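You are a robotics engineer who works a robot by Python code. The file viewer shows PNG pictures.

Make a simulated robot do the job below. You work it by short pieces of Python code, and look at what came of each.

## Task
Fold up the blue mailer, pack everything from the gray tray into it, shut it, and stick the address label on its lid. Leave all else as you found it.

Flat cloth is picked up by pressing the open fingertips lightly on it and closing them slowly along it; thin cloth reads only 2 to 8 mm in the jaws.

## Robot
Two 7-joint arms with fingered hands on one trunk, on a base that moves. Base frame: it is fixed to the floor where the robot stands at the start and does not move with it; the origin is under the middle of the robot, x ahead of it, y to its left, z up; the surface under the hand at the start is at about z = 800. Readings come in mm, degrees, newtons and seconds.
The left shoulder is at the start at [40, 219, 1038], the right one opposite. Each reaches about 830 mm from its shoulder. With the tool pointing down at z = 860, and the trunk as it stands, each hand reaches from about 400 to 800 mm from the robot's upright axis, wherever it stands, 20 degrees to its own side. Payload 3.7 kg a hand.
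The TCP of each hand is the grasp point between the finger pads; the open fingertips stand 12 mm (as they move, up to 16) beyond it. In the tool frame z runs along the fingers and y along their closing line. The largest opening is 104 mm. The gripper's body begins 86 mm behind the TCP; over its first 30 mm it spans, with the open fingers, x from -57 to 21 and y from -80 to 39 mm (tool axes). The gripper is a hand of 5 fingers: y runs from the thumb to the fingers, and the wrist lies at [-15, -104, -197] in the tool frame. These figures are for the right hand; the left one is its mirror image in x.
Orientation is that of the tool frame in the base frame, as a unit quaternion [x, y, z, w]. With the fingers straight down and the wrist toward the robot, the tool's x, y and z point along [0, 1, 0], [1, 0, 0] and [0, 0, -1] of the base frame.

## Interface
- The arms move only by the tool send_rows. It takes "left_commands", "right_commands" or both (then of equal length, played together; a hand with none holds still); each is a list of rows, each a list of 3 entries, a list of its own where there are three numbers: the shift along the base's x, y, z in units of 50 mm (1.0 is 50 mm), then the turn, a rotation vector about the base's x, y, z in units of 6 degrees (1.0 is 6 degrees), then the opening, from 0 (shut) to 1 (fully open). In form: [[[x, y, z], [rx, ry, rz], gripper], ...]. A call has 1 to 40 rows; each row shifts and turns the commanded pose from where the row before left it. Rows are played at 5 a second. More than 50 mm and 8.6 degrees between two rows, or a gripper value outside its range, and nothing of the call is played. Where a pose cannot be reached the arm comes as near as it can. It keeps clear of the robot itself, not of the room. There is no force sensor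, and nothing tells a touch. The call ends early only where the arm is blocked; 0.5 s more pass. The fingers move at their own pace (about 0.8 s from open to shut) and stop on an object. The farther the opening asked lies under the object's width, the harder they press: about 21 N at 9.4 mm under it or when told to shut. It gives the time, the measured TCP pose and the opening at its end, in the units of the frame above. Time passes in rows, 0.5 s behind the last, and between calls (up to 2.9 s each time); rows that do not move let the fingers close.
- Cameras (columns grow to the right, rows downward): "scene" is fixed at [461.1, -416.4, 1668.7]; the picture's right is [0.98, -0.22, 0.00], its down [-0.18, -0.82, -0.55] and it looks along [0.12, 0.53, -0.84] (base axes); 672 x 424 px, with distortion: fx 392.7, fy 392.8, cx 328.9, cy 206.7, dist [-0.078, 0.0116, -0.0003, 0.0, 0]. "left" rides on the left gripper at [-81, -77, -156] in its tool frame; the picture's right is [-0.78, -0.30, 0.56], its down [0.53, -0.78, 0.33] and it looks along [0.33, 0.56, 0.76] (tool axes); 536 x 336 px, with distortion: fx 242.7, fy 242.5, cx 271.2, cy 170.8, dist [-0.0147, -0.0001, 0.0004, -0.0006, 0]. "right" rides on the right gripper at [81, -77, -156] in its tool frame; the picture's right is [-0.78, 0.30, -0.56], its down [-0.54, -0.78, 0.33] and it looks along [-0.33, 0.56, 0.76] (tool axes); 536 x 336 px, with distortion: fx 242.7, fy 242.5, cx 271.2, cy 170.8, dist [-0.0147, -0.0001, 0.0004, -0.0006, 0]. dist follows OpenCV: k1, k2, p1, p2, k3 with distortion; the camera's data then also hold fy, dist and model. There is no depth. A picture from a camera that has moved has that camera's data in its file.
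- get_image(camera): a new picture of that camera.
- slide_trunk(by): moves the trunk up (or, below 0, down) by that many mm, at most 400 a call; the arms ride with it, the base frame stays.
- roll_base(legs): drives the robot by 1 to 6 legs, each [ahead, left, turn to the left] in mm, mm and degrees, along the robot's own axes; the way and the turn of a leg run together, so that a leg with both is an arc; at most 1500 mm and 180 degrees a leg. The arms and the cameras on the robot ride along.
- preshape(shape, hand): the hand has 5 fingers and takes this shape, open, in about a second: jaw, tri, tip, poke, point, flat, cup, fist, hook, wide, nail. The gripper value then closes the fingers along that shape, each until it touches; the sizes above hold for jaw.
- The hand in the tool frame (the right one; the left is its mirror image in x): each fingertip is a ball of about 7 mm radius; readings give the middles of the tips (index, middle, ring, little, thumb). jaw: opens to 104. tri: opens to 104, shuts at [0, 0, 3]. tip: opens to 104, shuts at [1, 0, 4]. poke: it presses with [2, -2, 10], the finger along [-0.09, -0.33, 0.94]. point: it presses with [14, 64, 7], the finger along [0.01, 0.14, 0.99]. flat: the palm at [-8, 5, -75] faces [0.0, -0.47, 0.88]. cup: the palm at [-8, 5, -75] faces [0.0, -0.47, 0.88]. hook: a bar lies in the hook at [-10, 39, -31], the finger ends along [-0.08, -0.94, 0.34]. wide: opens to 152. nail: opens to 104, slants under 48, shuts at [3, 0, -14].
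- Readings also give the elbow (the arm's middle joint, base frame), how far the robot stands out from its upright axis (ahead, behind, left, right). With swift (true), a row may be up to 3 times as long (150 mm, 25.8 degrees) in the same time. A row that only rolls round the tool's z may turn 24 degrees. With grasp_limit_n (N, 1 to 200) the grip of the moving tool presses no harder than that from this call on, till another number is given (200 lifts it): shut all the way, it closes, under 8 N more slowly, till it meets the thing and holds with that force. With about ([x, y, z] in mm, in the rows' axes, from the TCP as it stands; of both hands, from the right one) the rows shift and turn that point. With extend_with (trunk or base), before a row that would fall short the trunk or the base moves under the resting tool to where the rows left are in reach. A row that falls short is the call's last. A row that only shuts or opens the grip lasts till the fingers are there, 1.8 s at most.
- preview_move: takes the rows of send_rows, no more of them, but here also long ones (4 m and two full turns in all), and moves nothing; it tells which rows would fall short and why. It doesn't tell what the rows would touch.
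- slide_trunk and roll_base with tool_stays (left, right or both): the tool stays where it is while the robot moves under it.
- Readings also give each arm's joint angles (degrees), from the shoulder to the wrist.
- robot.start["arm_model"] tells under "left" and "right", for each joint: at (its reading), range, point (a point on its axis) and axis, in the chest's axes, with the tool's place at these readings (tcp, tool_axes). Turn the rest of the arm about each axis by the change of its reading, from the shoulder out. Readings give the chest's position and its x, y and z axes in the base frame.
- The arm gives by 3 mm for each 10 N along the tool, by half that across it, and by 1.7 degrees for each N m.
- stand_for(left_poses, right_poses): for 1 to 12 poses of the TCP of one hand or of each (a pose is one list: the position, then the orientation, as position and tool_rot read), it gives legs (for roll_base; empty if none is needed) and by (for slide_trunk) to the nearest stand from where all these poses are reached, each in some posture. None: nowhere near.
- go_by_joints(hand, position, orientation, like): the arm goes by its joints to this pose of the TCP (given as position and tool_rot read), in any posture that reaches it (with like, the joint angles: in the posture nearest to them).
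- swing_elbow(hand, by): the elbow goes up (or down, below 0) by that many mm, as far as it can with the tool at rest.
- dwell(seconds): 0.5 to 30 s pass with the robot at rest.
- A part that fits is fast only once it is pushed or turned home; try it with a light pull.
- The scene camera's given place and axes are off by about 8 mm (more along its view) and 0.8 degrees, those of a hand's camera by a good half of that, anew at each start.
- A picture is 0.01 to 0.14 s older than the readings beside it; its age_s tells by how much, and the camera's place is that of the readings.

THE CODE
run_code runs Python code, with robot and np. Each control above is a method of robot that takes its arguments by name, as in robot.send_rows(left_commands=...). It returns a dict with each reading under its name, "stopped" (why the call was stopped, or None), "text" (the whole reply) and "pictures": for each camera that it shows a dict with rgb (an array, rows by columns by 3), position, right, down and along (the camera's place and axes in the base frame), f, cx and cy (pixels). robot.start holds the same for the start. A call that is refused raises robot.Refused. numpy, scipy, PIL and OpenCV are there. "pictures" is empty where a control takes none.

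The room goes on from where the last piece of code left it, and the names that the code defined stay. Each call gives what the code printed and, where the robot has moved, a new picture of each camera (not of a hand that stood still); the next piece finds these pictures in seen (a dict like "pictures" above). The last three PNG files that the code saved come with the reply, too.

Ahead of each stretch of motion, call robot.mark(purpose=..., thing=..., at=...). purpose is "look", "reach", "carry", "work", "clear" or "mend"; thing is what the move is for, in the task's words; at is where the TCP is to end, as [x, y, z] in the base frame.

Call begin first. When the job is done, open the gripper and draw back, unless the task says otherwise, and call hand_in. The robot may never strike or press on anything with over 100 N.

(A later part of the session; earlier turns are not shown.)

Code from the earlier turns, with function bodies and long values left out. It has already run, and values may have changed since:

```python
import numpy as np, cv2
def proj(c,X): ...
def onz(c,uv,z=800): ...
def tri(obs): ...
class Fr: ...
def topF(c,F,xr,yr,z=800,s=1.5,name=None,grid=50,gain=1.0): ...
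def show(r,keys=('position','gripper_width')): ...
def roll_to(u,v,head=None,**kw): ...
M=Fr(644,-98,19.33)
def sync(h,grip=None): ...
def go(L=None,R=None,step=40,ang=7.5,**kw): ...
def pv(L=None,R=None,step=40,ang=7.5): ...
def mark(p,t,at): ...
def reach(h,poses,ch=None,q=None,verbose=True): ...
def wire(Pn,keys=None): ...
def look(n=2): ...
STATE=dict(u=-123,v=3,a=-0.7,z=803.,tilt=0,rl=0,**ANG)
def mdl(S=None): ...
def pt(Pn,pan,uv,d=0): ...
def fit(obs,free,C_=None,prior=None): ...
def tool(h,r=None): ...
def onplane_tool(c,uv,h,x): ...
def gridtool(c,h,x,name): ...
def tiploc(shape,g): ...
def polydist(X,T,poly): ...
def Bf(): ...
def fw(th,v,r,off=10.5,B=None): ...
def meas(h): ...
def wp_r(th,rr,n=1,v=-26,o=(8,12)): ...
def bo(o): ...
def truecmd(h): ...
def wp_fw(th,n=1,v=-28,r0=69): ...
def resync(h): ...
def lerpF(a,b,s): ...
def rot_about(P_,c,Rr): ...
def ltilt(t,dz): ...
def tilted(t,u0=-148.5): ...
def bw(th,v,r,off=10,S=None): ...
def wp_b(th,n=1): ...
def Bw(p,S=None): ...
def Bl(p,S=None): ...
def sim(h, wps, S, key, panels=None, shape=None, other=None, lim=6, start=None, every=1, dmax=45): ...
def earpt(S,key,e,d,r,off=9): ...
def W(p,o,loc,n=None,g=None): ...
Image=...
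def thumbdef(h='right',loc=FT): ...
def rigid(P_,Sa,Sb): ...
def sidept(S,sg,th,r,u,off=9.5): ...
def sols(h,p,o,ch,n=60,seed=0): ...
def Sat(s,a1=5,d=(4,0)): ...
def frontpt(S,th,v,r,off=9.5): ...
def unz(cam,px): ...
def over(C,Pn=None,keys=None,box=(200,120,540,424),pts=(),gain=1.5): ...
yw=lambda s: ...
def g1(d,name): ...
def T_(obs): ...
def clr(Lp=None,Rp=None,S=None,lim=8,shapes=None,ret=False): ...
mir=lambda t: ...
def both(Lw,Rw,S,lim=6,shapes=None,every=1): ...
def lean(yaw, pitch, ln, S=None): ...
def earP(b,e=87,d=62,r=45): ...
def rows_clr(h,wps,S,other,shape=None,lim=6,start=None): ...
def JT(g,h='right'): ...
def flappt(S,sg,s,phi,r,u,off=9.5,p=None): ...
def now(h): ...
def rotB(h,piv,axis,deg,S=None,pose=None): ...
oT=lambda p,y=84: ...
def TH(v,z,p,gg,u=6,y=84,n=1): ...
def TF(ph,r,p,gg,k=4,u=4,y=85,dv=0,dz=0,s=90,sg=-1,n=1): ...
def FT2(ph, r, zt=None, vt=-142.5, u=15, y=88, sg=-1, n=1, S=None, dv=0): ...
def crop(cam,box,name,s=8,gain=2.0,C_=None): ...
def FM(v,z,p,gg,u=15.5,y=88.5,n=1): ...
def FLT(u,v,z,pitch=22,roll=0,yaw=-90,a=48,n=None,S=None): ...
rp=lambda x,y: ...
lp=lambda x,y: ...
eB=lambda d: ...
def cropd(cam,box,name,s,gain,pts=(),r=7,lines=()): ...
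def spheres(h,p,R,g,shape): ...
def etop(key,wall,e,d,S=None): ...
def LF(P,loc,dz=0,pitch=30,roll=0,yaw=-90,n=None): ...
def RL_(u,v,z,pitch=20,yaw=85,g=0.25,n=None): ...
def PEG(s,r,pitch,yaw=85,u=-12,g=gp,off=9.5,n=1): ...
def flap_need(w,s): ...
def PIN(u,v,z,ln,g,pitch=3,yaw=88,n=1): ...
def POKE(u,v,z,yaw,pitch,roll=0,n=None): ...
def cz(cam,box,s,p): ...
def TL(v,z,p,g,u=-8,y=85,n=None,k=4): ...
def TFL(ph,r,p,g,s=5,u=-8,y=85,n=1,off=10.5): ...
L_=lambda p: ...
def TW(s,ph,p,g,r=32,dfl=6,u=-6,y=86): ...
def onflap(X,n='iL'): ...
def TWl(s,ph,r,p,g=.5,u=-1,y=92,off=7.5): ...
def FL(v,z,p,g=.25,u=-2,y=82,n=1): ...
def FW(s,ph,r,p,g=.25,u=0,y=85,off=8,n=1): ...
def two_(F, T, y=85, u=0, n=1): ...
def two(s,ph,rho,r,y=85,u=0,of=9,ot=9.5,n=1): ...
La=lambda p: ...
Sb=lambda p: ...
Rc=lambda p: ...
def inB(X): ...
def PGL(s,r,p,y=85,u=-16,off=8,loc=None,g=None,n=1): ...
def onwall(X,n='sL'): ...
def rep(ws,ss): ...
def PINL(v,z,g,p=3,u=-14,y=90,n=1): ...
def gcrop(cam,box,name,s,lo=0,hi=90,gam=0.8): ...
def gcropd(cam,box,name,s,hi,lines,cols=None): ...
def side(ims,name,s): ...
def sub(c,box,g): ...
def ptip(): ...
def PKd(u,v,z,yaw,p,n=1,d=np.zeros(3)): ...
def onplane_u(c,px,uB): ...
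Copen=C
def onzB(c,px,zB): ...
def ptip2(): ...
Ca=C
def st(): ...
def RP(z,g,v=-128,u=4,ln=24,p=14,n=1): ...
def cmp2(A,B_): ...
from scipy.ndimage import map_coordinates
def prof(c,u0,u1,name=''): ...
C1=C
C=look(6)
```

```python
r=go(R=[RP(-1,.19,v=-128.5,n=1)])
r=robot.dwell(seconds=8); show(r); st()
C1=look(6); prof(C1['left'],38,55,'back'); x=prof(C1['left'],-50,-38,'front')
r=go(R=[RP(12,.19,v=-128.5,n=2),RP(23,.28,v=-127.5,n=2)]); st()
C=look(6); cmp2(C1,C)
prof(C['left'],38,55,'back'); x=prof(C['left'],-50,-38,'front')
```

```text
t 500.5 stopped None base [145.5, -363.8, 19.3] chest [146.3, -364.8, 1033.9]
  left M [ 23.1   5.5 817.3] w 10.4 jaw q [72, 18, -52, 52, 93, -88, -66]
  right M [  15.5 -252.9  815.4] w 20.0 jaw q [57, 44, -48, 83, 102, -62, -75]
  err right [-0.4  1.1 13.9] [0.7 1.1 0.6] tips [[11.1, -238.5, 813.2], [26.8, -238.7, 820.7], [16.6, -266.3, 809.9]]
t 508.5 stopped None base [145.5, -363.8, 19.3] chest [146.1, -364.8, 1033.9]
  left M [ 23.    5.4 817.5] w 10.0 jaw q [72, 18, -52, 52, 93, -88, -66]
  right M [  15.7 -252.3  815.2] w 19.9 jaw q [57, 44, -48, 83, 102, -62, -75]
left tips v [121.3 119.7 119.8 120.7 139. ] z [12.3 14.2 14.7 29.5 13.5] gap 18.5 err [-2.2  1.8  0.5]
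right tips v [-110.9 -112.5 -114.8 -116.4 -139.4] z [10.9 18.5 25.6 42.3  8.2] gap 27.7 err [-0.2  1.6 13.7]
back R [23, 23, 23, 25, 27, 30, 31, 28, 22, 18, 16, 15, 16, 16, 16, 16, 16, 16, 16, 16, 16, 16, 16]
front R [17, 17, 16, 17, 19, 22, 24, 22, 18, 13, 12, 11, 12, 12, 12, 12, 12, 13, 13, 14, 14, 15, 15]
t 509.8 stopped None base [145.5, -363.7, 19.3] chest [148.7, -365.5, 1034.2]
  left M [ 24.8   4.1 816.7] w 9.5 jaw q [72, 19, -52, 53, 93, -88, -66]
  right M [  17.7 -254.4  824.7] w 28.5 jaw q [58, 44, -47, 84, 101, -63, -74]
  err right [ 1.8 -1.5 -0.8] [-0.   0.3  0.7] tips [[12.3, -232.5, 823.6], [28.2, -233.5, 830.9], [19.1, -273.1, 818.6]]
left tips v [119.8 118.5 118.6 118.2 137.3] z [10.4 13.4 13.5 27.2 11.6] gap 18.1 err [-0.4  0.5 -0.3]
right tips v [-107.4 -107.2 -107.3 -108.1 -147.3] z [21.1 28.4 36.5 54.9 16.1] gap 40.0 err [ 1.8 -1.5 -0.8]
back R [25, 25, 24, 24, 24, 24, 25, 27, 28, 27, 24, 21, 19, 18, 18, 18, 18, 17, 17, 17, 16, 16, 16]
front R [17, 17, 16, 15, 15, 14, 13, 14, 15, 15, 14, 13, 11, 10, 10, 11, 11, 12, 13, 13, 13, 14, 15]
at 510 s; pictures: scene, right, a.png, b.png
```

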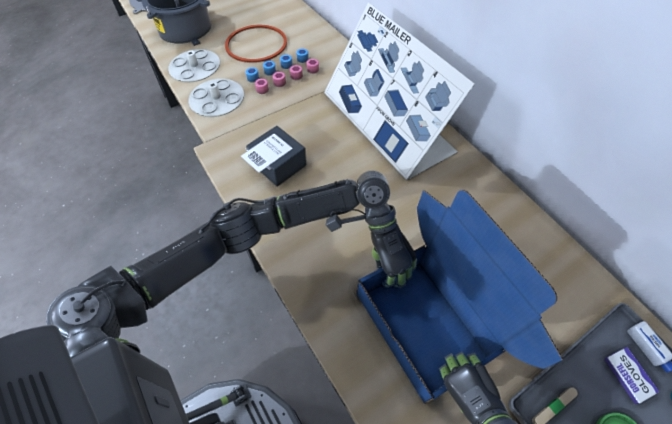

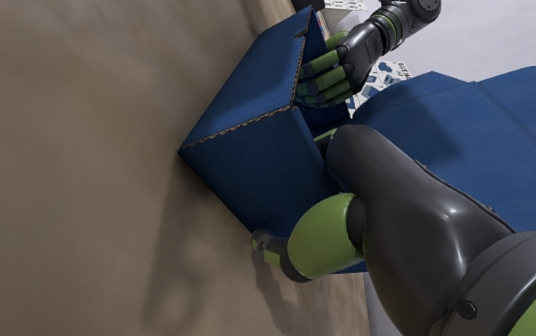

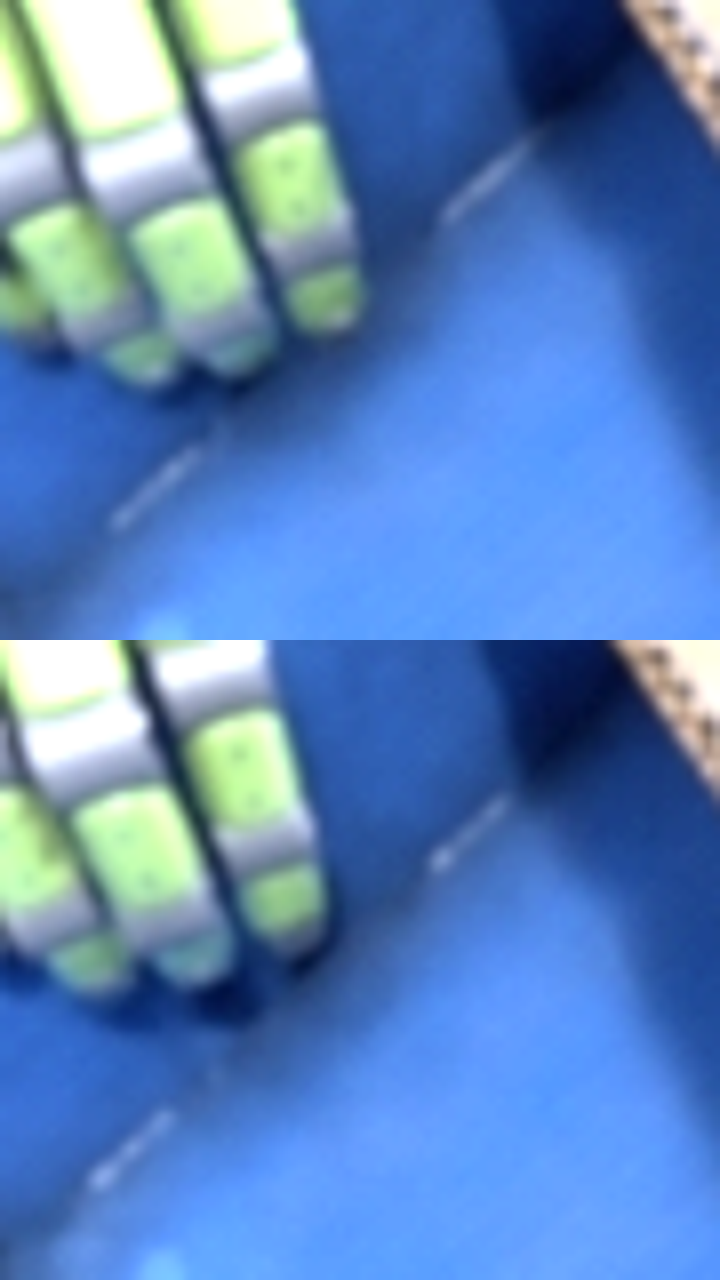

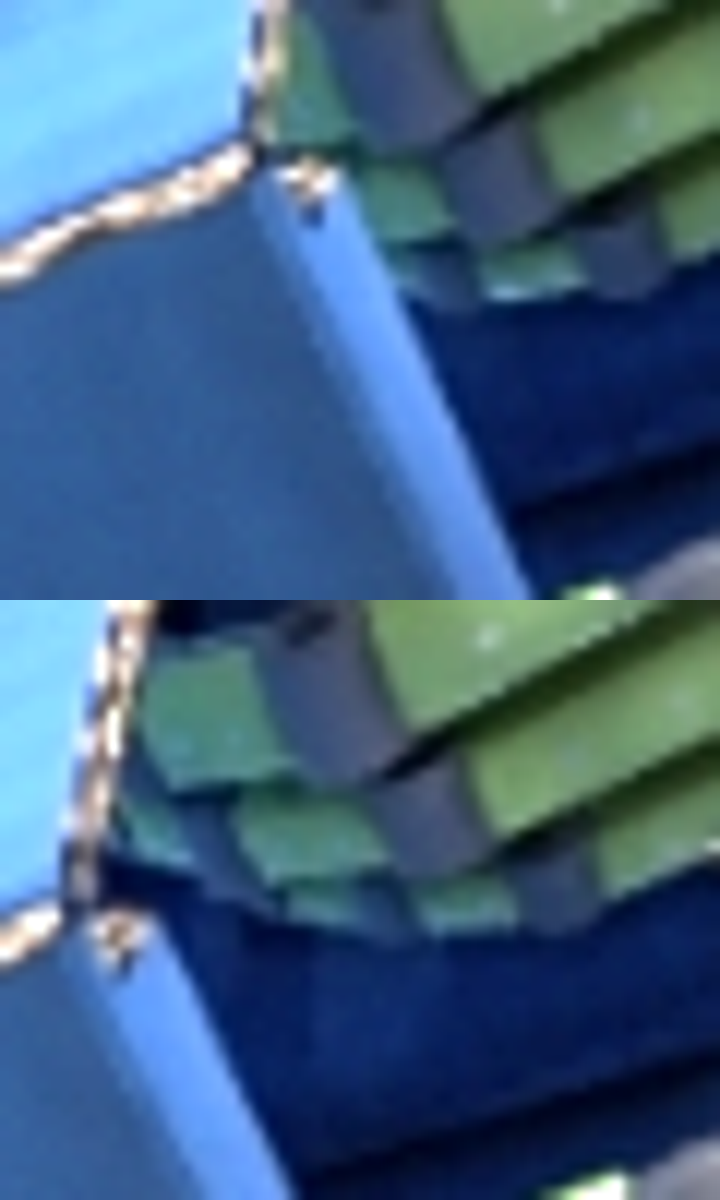

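```python
STATE.update(u=22,v=-126,a=-4.3,sR=90,iR=180)
r=go(L=[(None,None,.36,1)],R=[RP(27,.34,v=-127.5)]); st()
Lw=[PINL(129,60,.36,3,u=-6),PINL(129,104,.36,3,u=-8),(np.array([-30,130,955.]),(-55,5),.36,6)]
Rw=[RP(62,.36,v=-128,u=0,ln=22,p=12),RP(106,.36,v=-130,u=-6,ln=18,p=10),(np.array([-40,-335,975.]),(35,8),.4,6)]
rows_clr('left',Lw,STATE,None); rows_clr('right',Rw,STATE,None)
pv(L=Lw,R=Rw,step=48,ang=8.4)
```

```text
t 510.5 stopped None base [145.5, -363.8, 19.3] chest [148.7, -365.5, 1034.2]
  left M [ 25.    3.9 816.9] w 18.3 jaw q [72, 19, -52, 53, 93, -88, -66]
  right M [  16.9 -253.9  828.6] w 34.0 jaw q [58, 45, -47, 84, 101, -63, -74]
  err left [-0.2  0.4 -0.1] [0.  0.1 0.6] tips [[16.4, -11.7, 814.0], [35.1, -13.1, 814.0], [24.7, 17.7, 814.2]]
  err right [ 0.5 -0.5 -0.9] [-0.   0.3  0.7] tips [[11.7, -228.4, 827.9], [27.2, -230.1, 834.8], [19.0, -277.4, 820.2]]
left tips v [113.5 113.6 113.2 113.3 143.5] z [11.5 11.5 14.3 27.5 11.7] gap 29.9 err [-0.2  0.4 -0.1]
right tips v [-102.9 -103.4 -103.6 -104.2 -151.2] z [25.4 32.3 42.2 59.5 17.7] gap 48.0 err [ 0.5 -0.5 -0.9]
0 
1 
2 
3 
4 
5 
6 
7 
0 
1 
2 
3 
4 
5 
6 
7 
8 
9 every row is in reach
left fingertips at the last pose, as now bent (base frame): [[589.0, -5.0, 953.0], [599.0, 10.0, 953.0], [607.0, 25.0, 957.0], [618.0, 36.0, 969.0], [552.0, 29.0, 950.0]]
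right fingertips at the last pose, as now bent (base frame): [[727.0, -403.0, 974.0], [741.0, -413.0, 974.0], [753.0, -422.0, 977.0], [766.0, -431.0, 990.0], [703.0, -447.0, 968.0]]
at 511 s; pictures: scene, right, left
```

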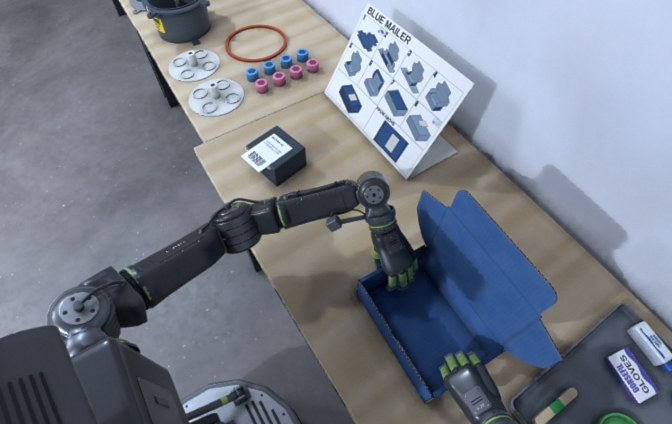

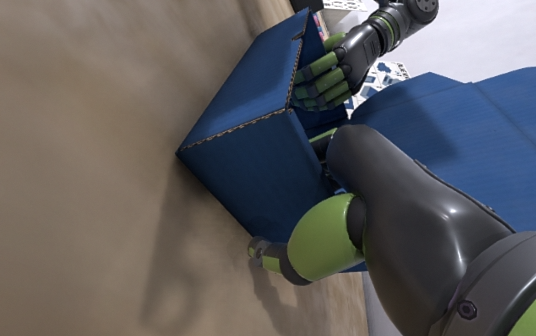

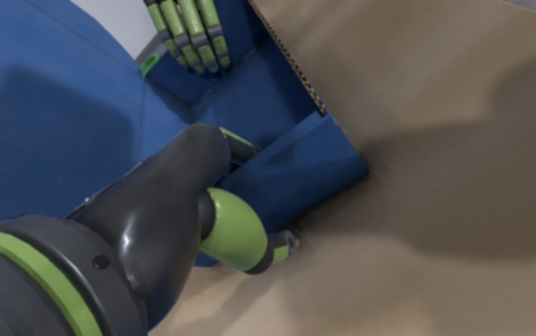

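```python
mark('clear','blue mailer',Rw[-1][0])
r=go(L=Lw,R=Rw,step=48,ang=8.4)
C=look(4); over(C,box=(240,120,580,424))
```

```text
t 513.0 stopped None base [145.5, -363.8, 19.3] chest [148.1, -365.3, 1035.8]
  left M [-29.4 131.1 954.8] w 37.7 jaw q [72, 48, -41, 91, 90, -85, -17]
  right M [ -41.1 -333.3  975.3] w 40.4 jaw q [77, 60, -49, 103, 86, -76, 5]
  err left [ 0.6  1.1 -0.2] [-0.   0.1  0.4] tips [[-18.6, 105.6, 952.9], [-5.7, 117.6, 953.2], [-44.7, 152.4, 949.9]]
  err right [-1.1  1.7  0.3] [0.2 0.4 0.4] tips [[-21.2, -311.4, 975.2], [-11.6, -325.7, 974.8], [-64.9, -349.7, 968.8]]
at 513 s; pictures: scene, right, left, a.png, b.png, c.png
```

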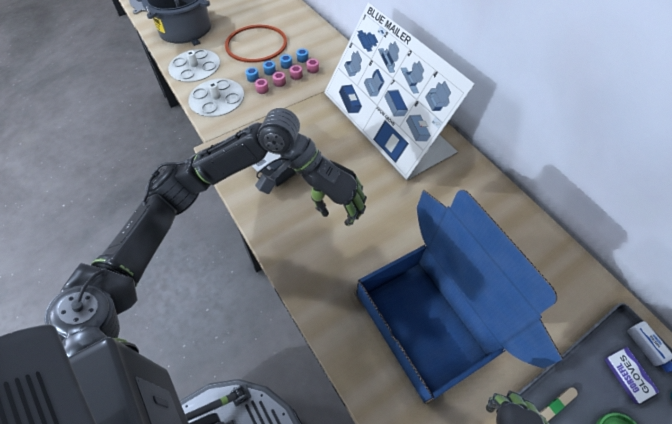

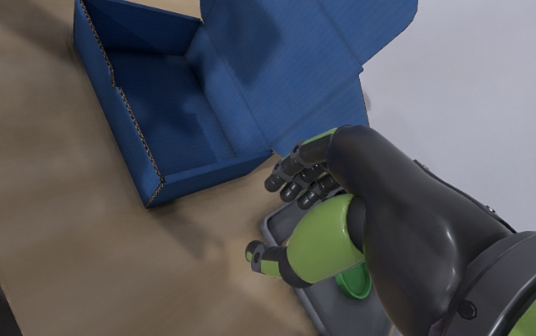

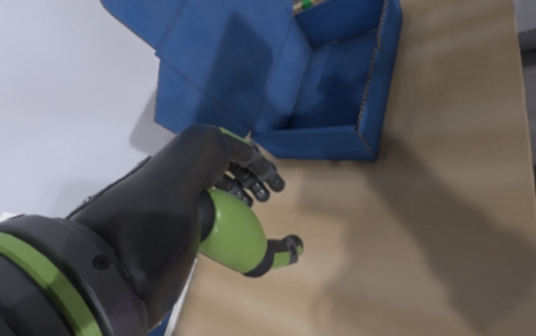

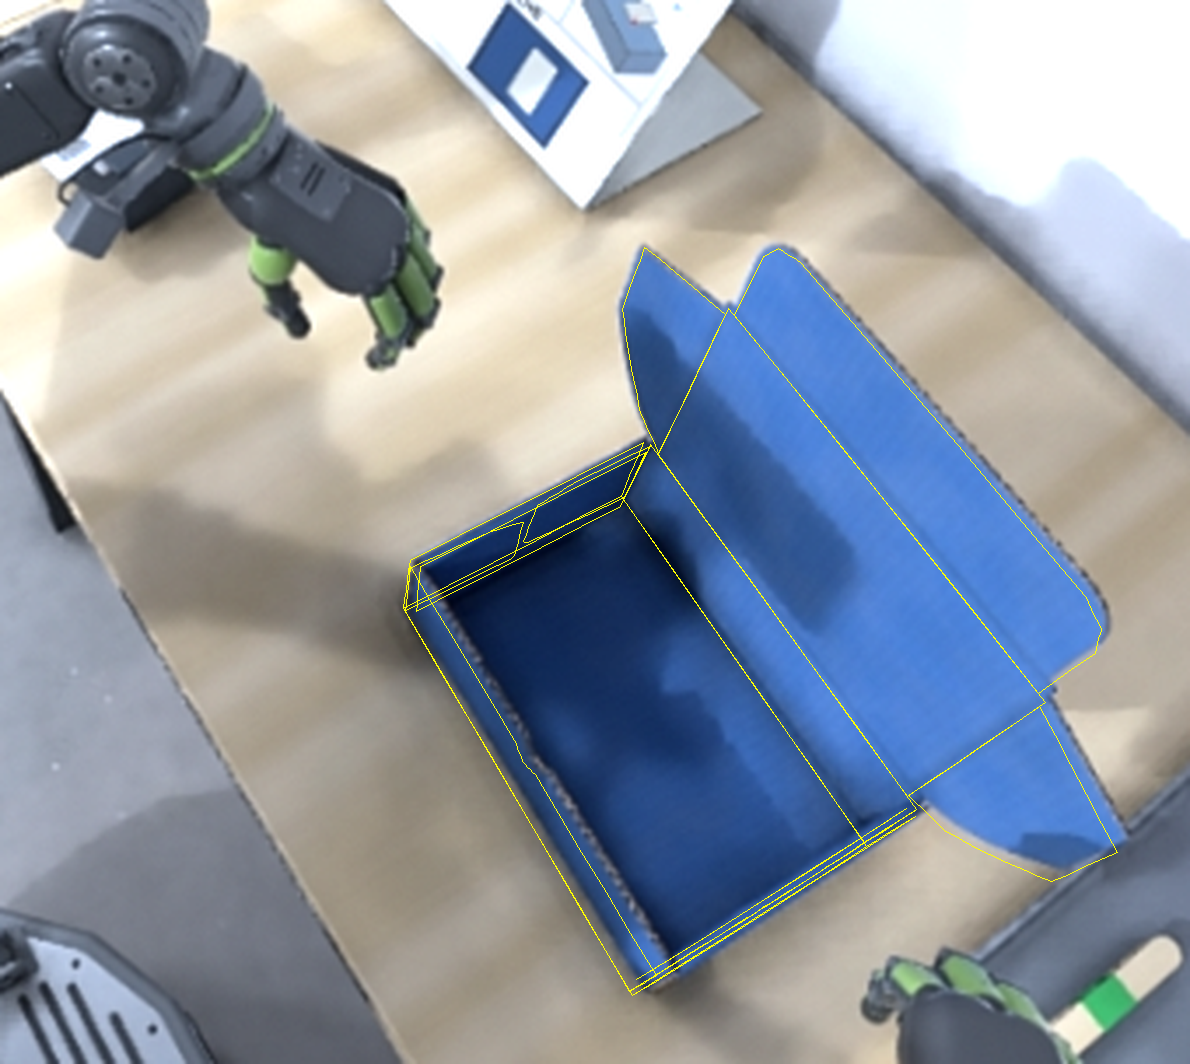

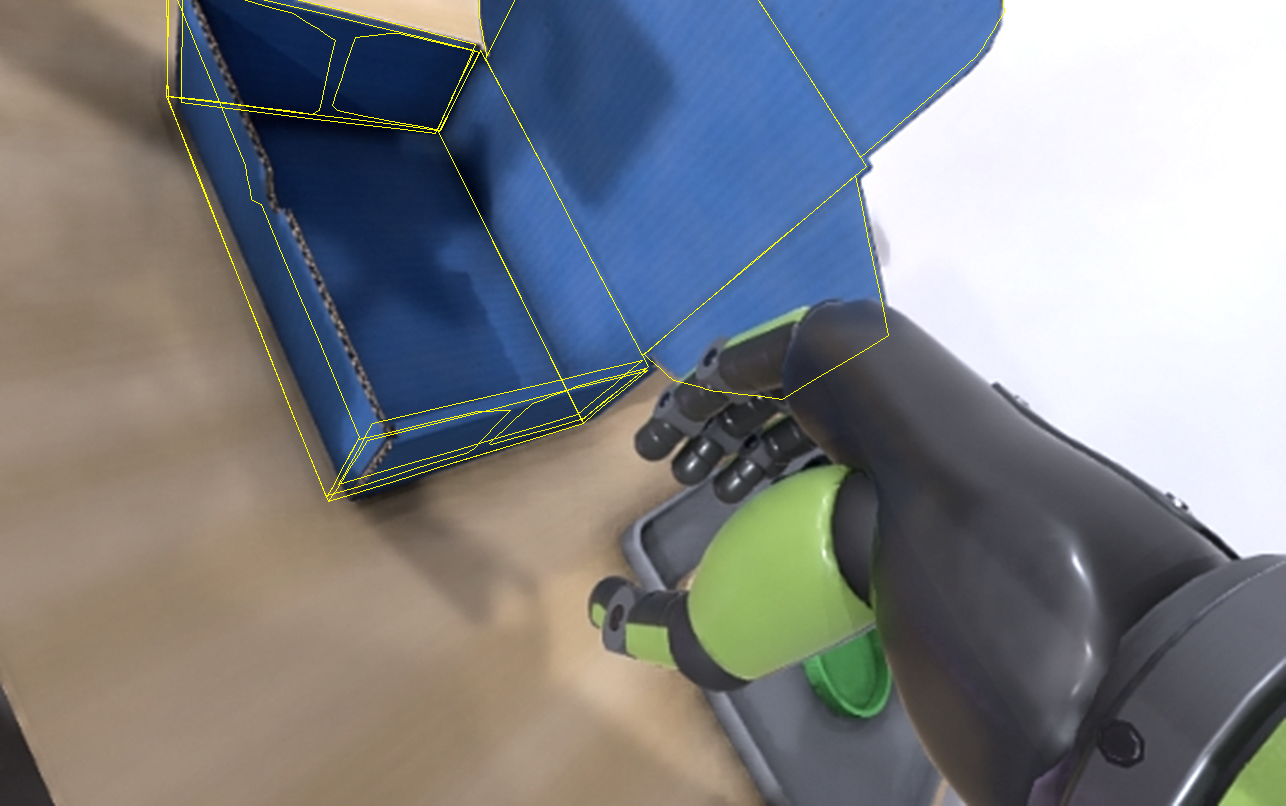

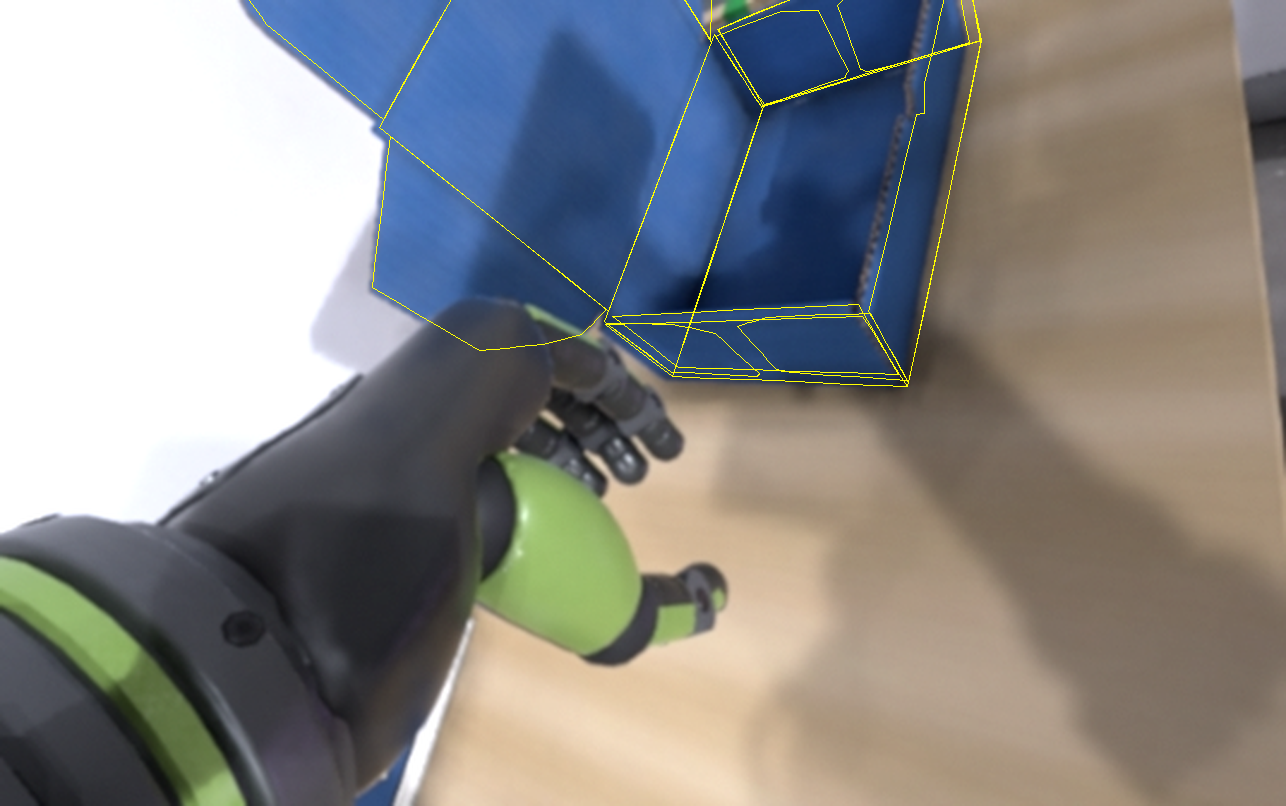

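```python
fit([('right','f',(-163,-129),(392,430)),('left','f',(-163,129),(862,305)),('right','base',(-85.5,-131.5),(352,497)),('right','b',(163,-125),(650,362)),('right','b',(163,125),(485,52)),('left','b',(163,125),(606,315)),('left','lid',(330,121),(375,128)),('right','lid',(330,-121),(870,166)),('left','base',(-85.5,131.5),(903,382))],['u','v','a','lid','f'])
Cv0=C
mark('reach','things in the gray tray',[123,-529,975])
r=roll_to(-395,-280,tool_stays='left')
sync('left'); sync('right')
C=look(4)
Image.fromarray(C['right']['rgb']).resize((1340,840),Image.BICUBIC).save('b.png')
```

```text
{'u': 28.0, 'v': -127.3, 'a': -2.7, 'lid': 2.2, 'f': 90.3} res [2.7 1.1 1.7 2.8 0.4 1.9 1.  0.9 0.5]
t 518.8 stopped None base [364.3, -494.1, 19.8] chest [364.7, -497.0, 1032.9]
  left M [-31.9 129.  955.6] w 37.7 jaw q [51, 98, -34, 102, 129, -76, -47]
  right M [ 120.9 -528.2  977. ] w 40.4 jaw q [78, 60, -50, 103, 87, -75, 5]
robot M [-395.  -281.2    0. ] 0.4700000000000024
at 519 s; pictures: scene, right, left, b.png
```

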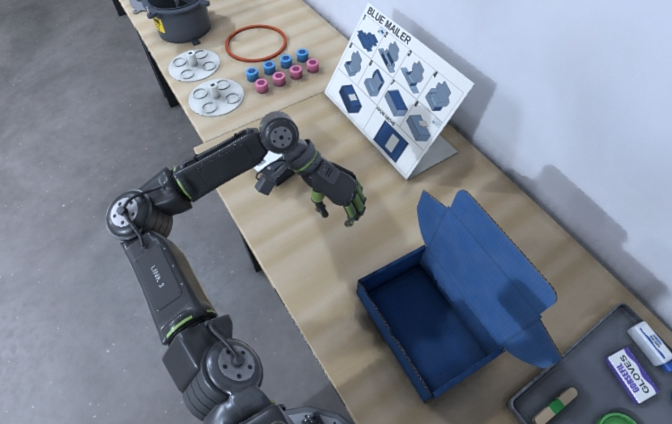

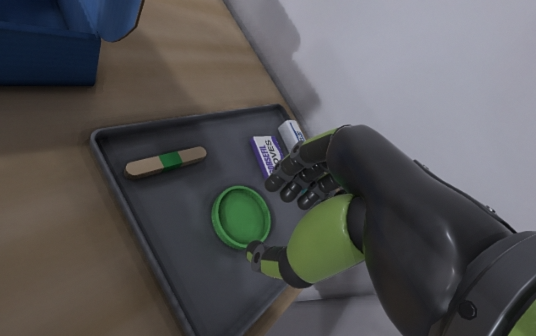

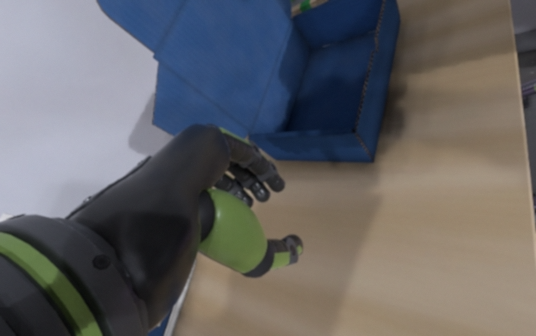

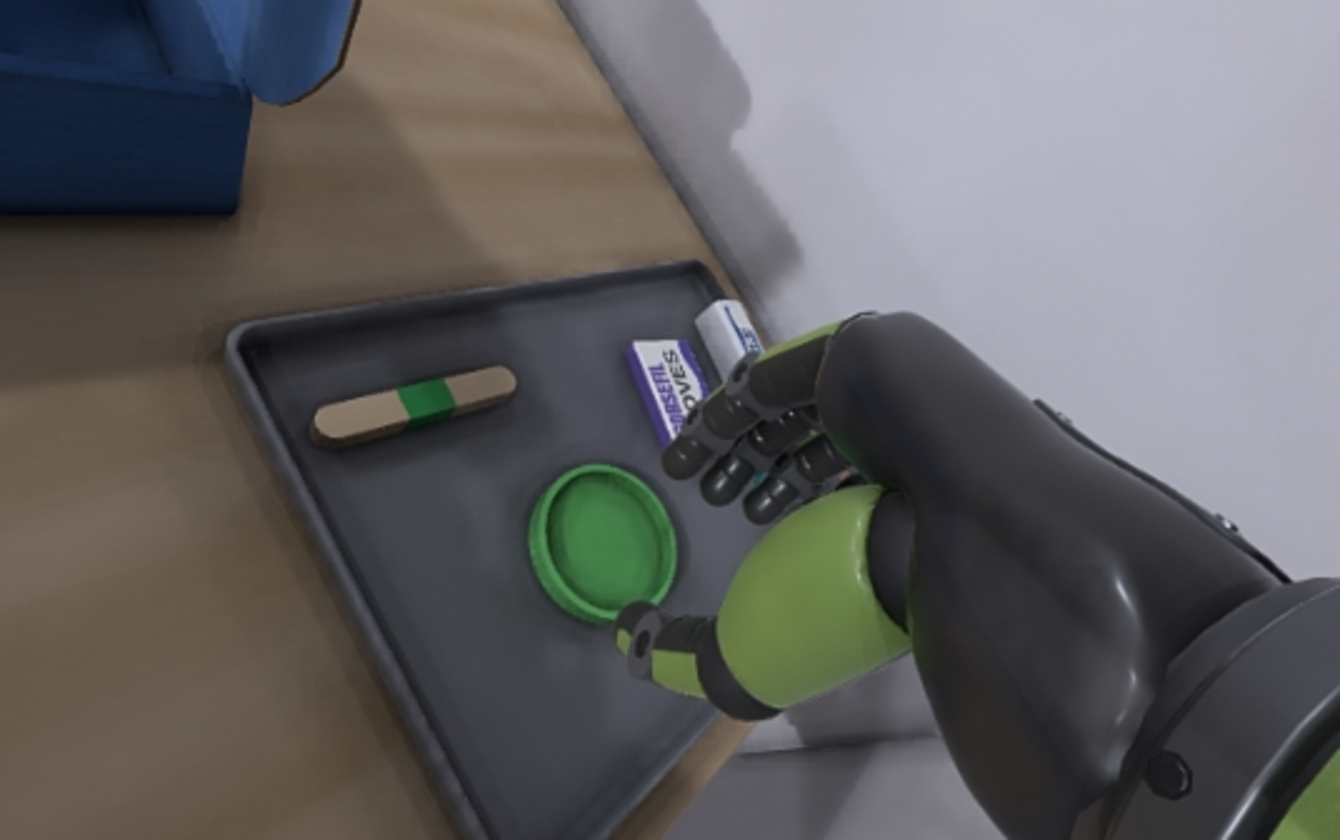

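```python
C=look(8); Cv1=C
crop('right',(240,105,320,190),'a.png',11,1.5)
crop('right',(110,130,290,260),'b.png',7,1.8)
crop('scene',(520,310,672,424),'c.png',8,1.1)
```

```text
at 519 s; pictures: a.png, b.png, c.png
```

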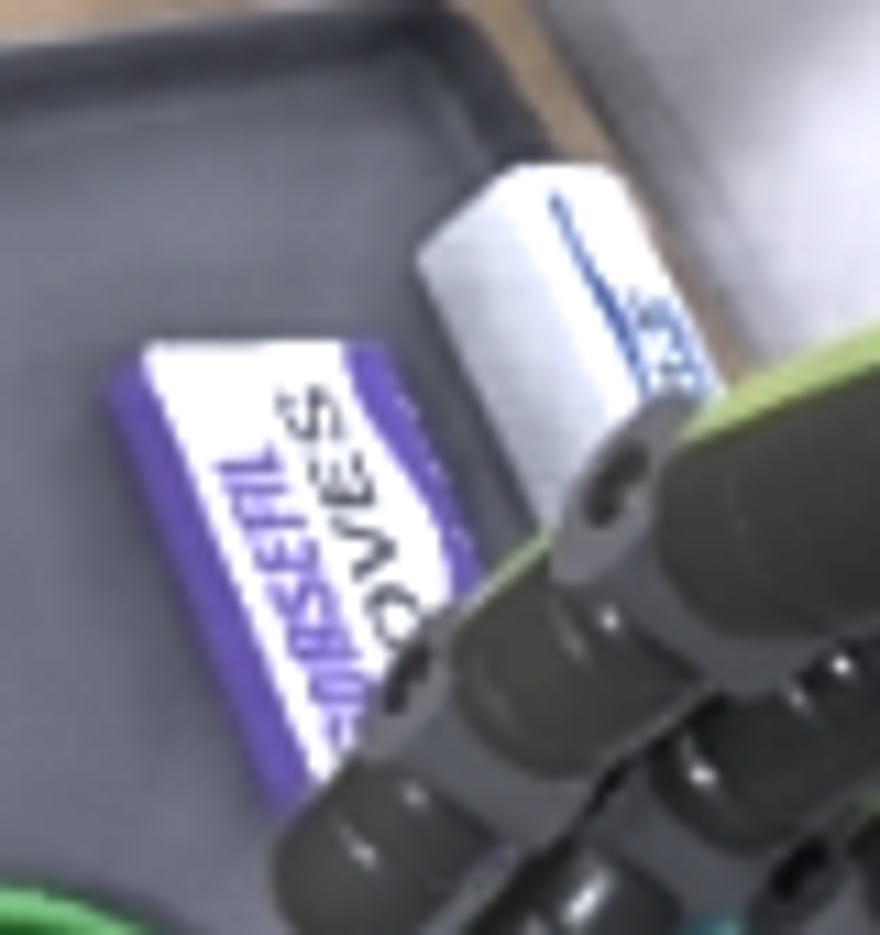

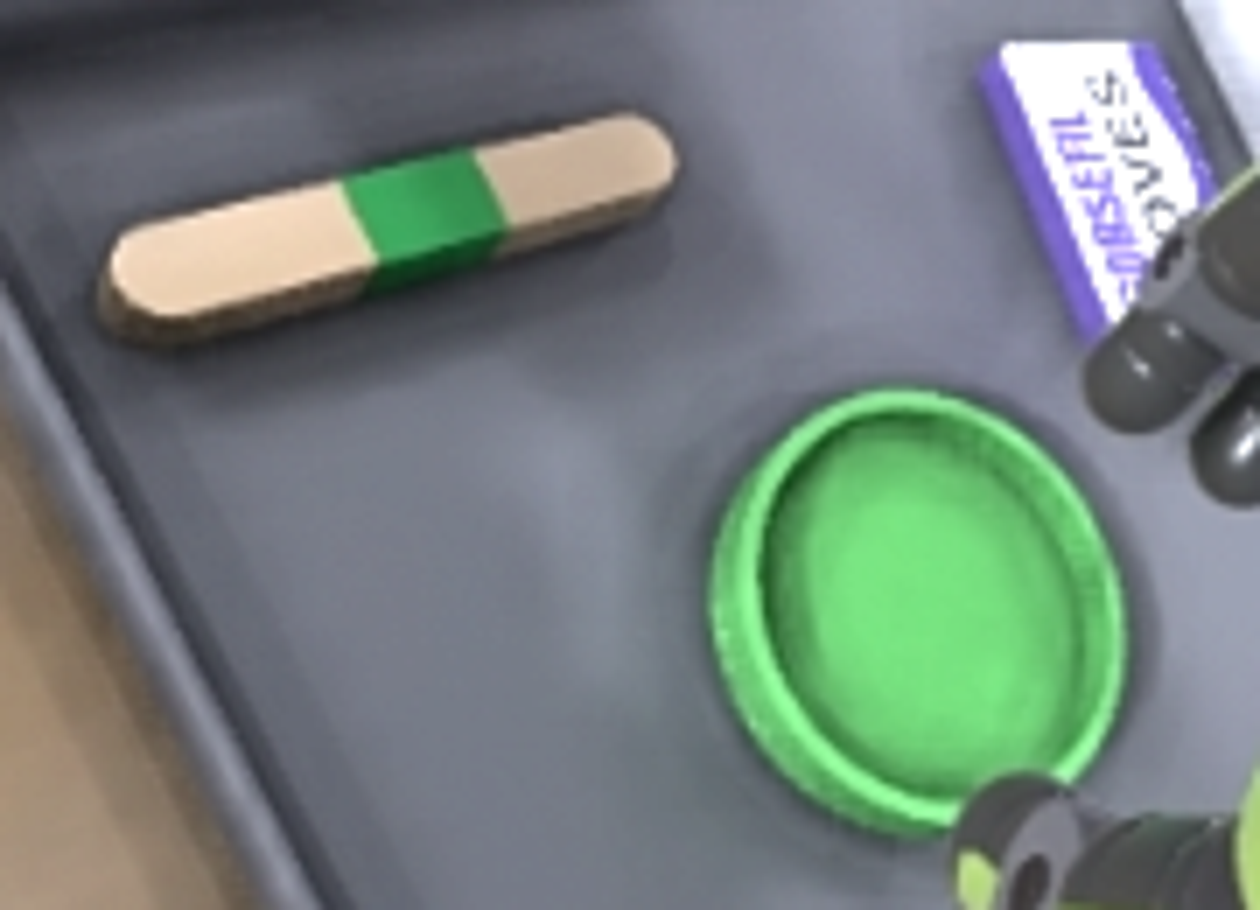

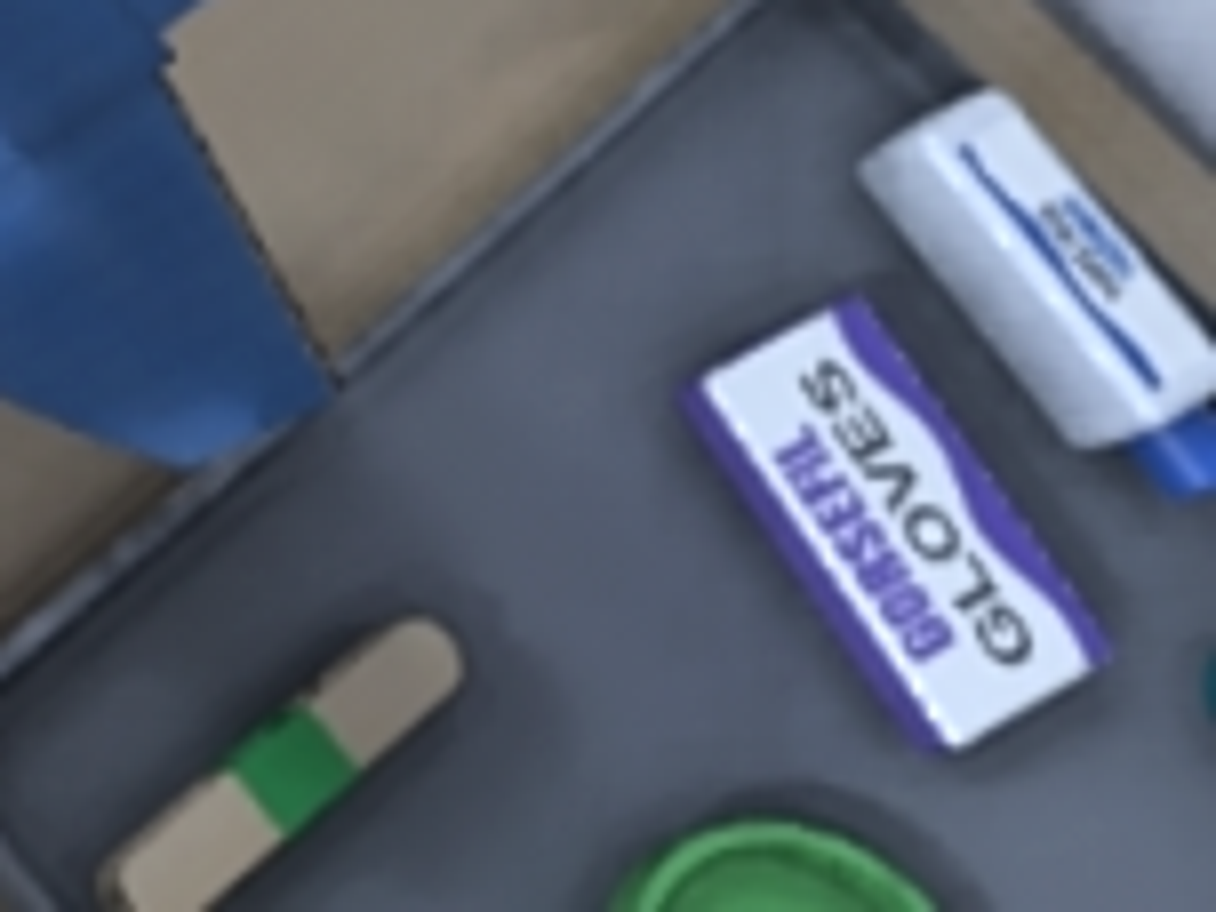

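```python
A_=lambda x,y:(240+x/11-0.5,105+y/11-0.5); B_=lambda x,y:(110+x/7-0.5,130+y/7-0.5); S_=lambda x,y:(520+x/8-0.5,310+y/8-0.5)
cr,cs=C['right'],C['scene']
def T2(nm,pr,ps):
    X,res=tri([(cr,pr),(cs,ps)]); print(nm,M.l(X).round(1),res); return M.l(X)
T2('gl FL top',A_(142,345),S_(700,380)); T2('gl BL top',A_(385,343),S_(855,295)); T2('gl FL bot',A_(103,395),S_(680,398))
T2('band near-left',B_(341,182),S_(228,768)); T2('band far-left',B_(475,148),S_(305,708)); T2('band far-right',B_(510,228),S_(358,770)); T2('band near-right',B_(378,266),S_(285,835))
T2('wb bottom FL',A_(418,258),S_(858,170)); T2('wb top BL',A_(610,168),S_(997,88)); T2('wb line',A_(553,198),S_(962,150))
Z=lambda c,p,z:M.l(onz(c,p,z)).round(1)
for z in (815,820):
    print(z,'gloves',[Z(cs,S_(*p),z).tolist() for p in ((700,380),(855,295),(1112,655),(950,750))])
    print(z,'sticks',[Z(cr,B_(*p),z).tolist() for p in ((110,275),(676,152),(341,182),(378,266))])
    print(z,'dish',[Z(cr,B_(*p),z).tolist() for p in ((742,600),(900,388),(1127,620),(940,822),(800,760),(1050,460))])
print('tray corners',[Z(cr,p,822).tolist() for p in ((93,130),(281,105),(191,335))])
print('wb',[Z(cs,S_(*p),835).tolist() for p in ((930,130),(997,88),(1150,440),(1215,390))])
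```

```text
gl FL top [ 310.6 -400.9  821.8] [array([-0.3,  0. ]), array([ 0.3, -0. ])]
gl BL top [ 366.5 -411.9  821.4] [array([-0.6, -0. ]), array([ 0.6, -0. ])]
gl FL bot [ 310.2 -403.   809.2] [array([ 0., -0.]), array([-0.,  0.])]
band near-left [ 134.6 -393.7  819.1] [array([-1.2,  0.6]), array([ 0.7, -0.5])]
band far-left [ 160.3 -394.8  822.4] [array([-1.5,  0.6]), array([ 0.9, -0.6])]
band far-right [ 160.3 -412.5  821.2] [array([-0.9,  0.4]), array([ 0.6, -0.4])]
band near-right [ 133.6 -412.2  820.3] [array([-0.7,  0.3]), array([ 0.4, -0.3])]
wb bottom FL [ 404.9 -392.9  809.6] [array([-0.2, -0. ]), array([ 0.2, -0. ])]
wb top BL [ 434.9 -396.1  838.6] [array([-0.2, -0. ]), array([0.2, 0. ])]
wb line [ 409.6 -400.4  840.6] [array([-0.2, -0. ]), array([ 0.2, -0. ])]
815 gloves [[314.7, -402.0, 815.0], [370.2, -412.6, 815.0], [350.7, -510.9, 815.0], [294.6, -499.5, 815.0]]
815 sticks [[93.8, -398.1, 815.0], [209.9, -403.7, 815.0], [138.5, -391.6, 815.0], [137.1, -410.1, 815.0]]
815 dish [[171.2, -498.8, 815.0], [232.0, -472.6, 815.0], [256.5, -544.4, 815.0], [186.4, -557.3, 815.0], [165.6, -531.9, 815.0], [260.4, -503.0, 815.0]]
820 gloves [[311.2, -401.0, 820.0], [366.3, -411.5, 820.0], [347.0, -509.2, 820.0], [291.2, -497.9, 820.0]]
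820 sticks [[92.1, -400.1, 820.0], [206.4, -405.6, 820.0], [136.1, -393.7, 820.0], [134.8, -411.9, 820.0]]
820 dish [[168.3, -499.2, 820.0], [228.1, -473.4, 820.0], [252.1, -544.0, 820.0], [183.2, -556.7, 820.0], [162.7, -531.7, 820.0], [256.0, -503.3, 820.0]]
tray corners [[79.0, -343.6, 822.0], [444.5, -346.4, 822.0], [74.1, -599.6, 822.0]]
wb [[410.9, -392.7, 835.0], [437.5, -396.5, 835.0], [391.0, -478.3, 835.0], [417.7, -481.2, 835.0]]
at 519 s; pictures: none, as the robot has not moved
```

```python
crop('left',(262,105,332,165),'a.png',14,1.6,Copen)
c=Copen['left']
P=[([209,-516,815],(-30,0)),([209,-516,900],(-30,0)),([0,-330,930],(10,0)),([40,-72,820],(30,0)),([40,-72,820],(60,0)),([40,-72,820],(88,0)),([40,-30,820],(88,0)),([40,-190,820],(88,0)),([328,-455,818],(-11,5)),([412,-440,826],(-12,20)),([412,-440,826],(-12,30)),([149,-403,816],(87,0))]
x=reach('right',P)
```

```text
right [209, -516, 815] (-30, 0) [74, 37, -70, 88, 41, -90, 74] ok 0 0 elb [-98, -678, 968] wr [111, -477, 1012]
right [209, -516, 900] (-30, 0) [85, 36, -71, 86, 48, -96, 71] ok 0 0 elb [-89, -676, 1017] wr [111, -477, 1097]
right [0, -330, 930] (10, 0) [95, 31, -74, 127, 67, -99, 82] ok 0 0 elb [-75, -648, 1063] wr [-100, -363, 1127]
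right [40, -72, 820] (30, 0) [87, -10, -90, 83, 53, -75, 68] ok 0 0 elb [-47, -431, 1016] wr [-43, -137, 1017]
right [40, -72, 820] (60, 0) [83, -4, -85, 81, 65, -61, 29] ok 0 0 elb [-44, -459, 997] wr [1, -170, 1017]
right [40, -72, 820] (88, 0) [79, -6, -77, 70, 84, -63, -16] ok 0 0 elb [-48, -450, 977] wr [51, -177, 1017]
right [40, -30, 820] (88, 0) [78, -15, -75, 59, 82, -64, -18] ok 0 0 elb [-60, -404, 978] wr [51, -135, 1017]
right [40, -190, 820] (88, 0) [74, 14, -72, 90, 85, -68, -16] ok 0 0 elb [-54, -562, 955] wr [51, -295, 1017]
right [328, -455, 818] (-11, 5) [79, 18, -70, 52, 41, -66, 47] ok 0 0 elb [-53, -583, 980] wr [206, -447, 1005]
right [412, -440, 826] (-12, 20) [83, -3, -67, 10, 30, -38, 43] ok 0 0 elb [-42, -467, 1001] wr [247, -420, 976]
right [412, -440, 826] (-12, 30) [75, 7, -68, 35, 9, -42, 64] ok 0 0 elb [-48, -525, 959] wr [224, -415, 945]
right [149, -403, 816] (87, 0) [75, 33, -68, 73, 103, -76, -52] ok 0 0 elb [-88, -663, 972] wr [159, -508, 1013]
at 519 s; pictures: a.png
```

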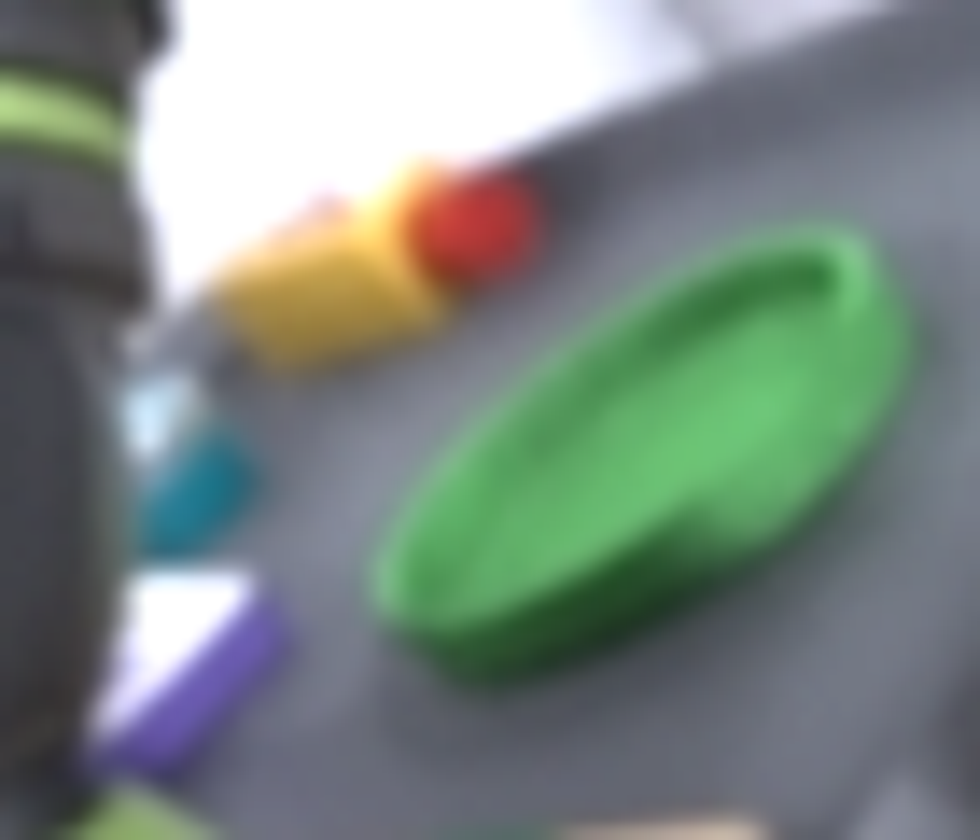

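```python
w=(np.array([208,-517,872.]),(-25,0),1.0,8)
mark('reach','green dish',[209,-516,817])
r=go(R=[w],step=45,ang=8.2,grasp_limit_n=200)
C=look(6); Cv2=C
Image.fromarray(np.clip(C['right']['rgb']*1.4,0,255).astype(np.uint8)).resize((1340,840),Image.BICUBIC).save('b.png')
x=topF(C['right'],M,(100,480),(-660,-340),820,3,'a.png',50,1.5)
```

```text
t 521.4 stopped None base [364.3, -494.1, 19.8] chest [365.8, -494.5, 1031.9]
  left M [-31.3 129.3 955.2] w 37.7 jaw q [51, 98, -34, 102, 129, -76, -47]
  right M [ 206.9 -522.8  870.2] w 103.6 jaw q [78, 39, -66, 90, 45, -93, 66]
  err right [-1.1 -5.8 -1.8] [-0.2 -0.1  0.2] tips [[261.7, -542.3, 867.4], [256.2, -557.7, 866.3], [152.5, -498.8, 867.9]]
at 521 s; pictures: scene, right, b.png, a.png
```

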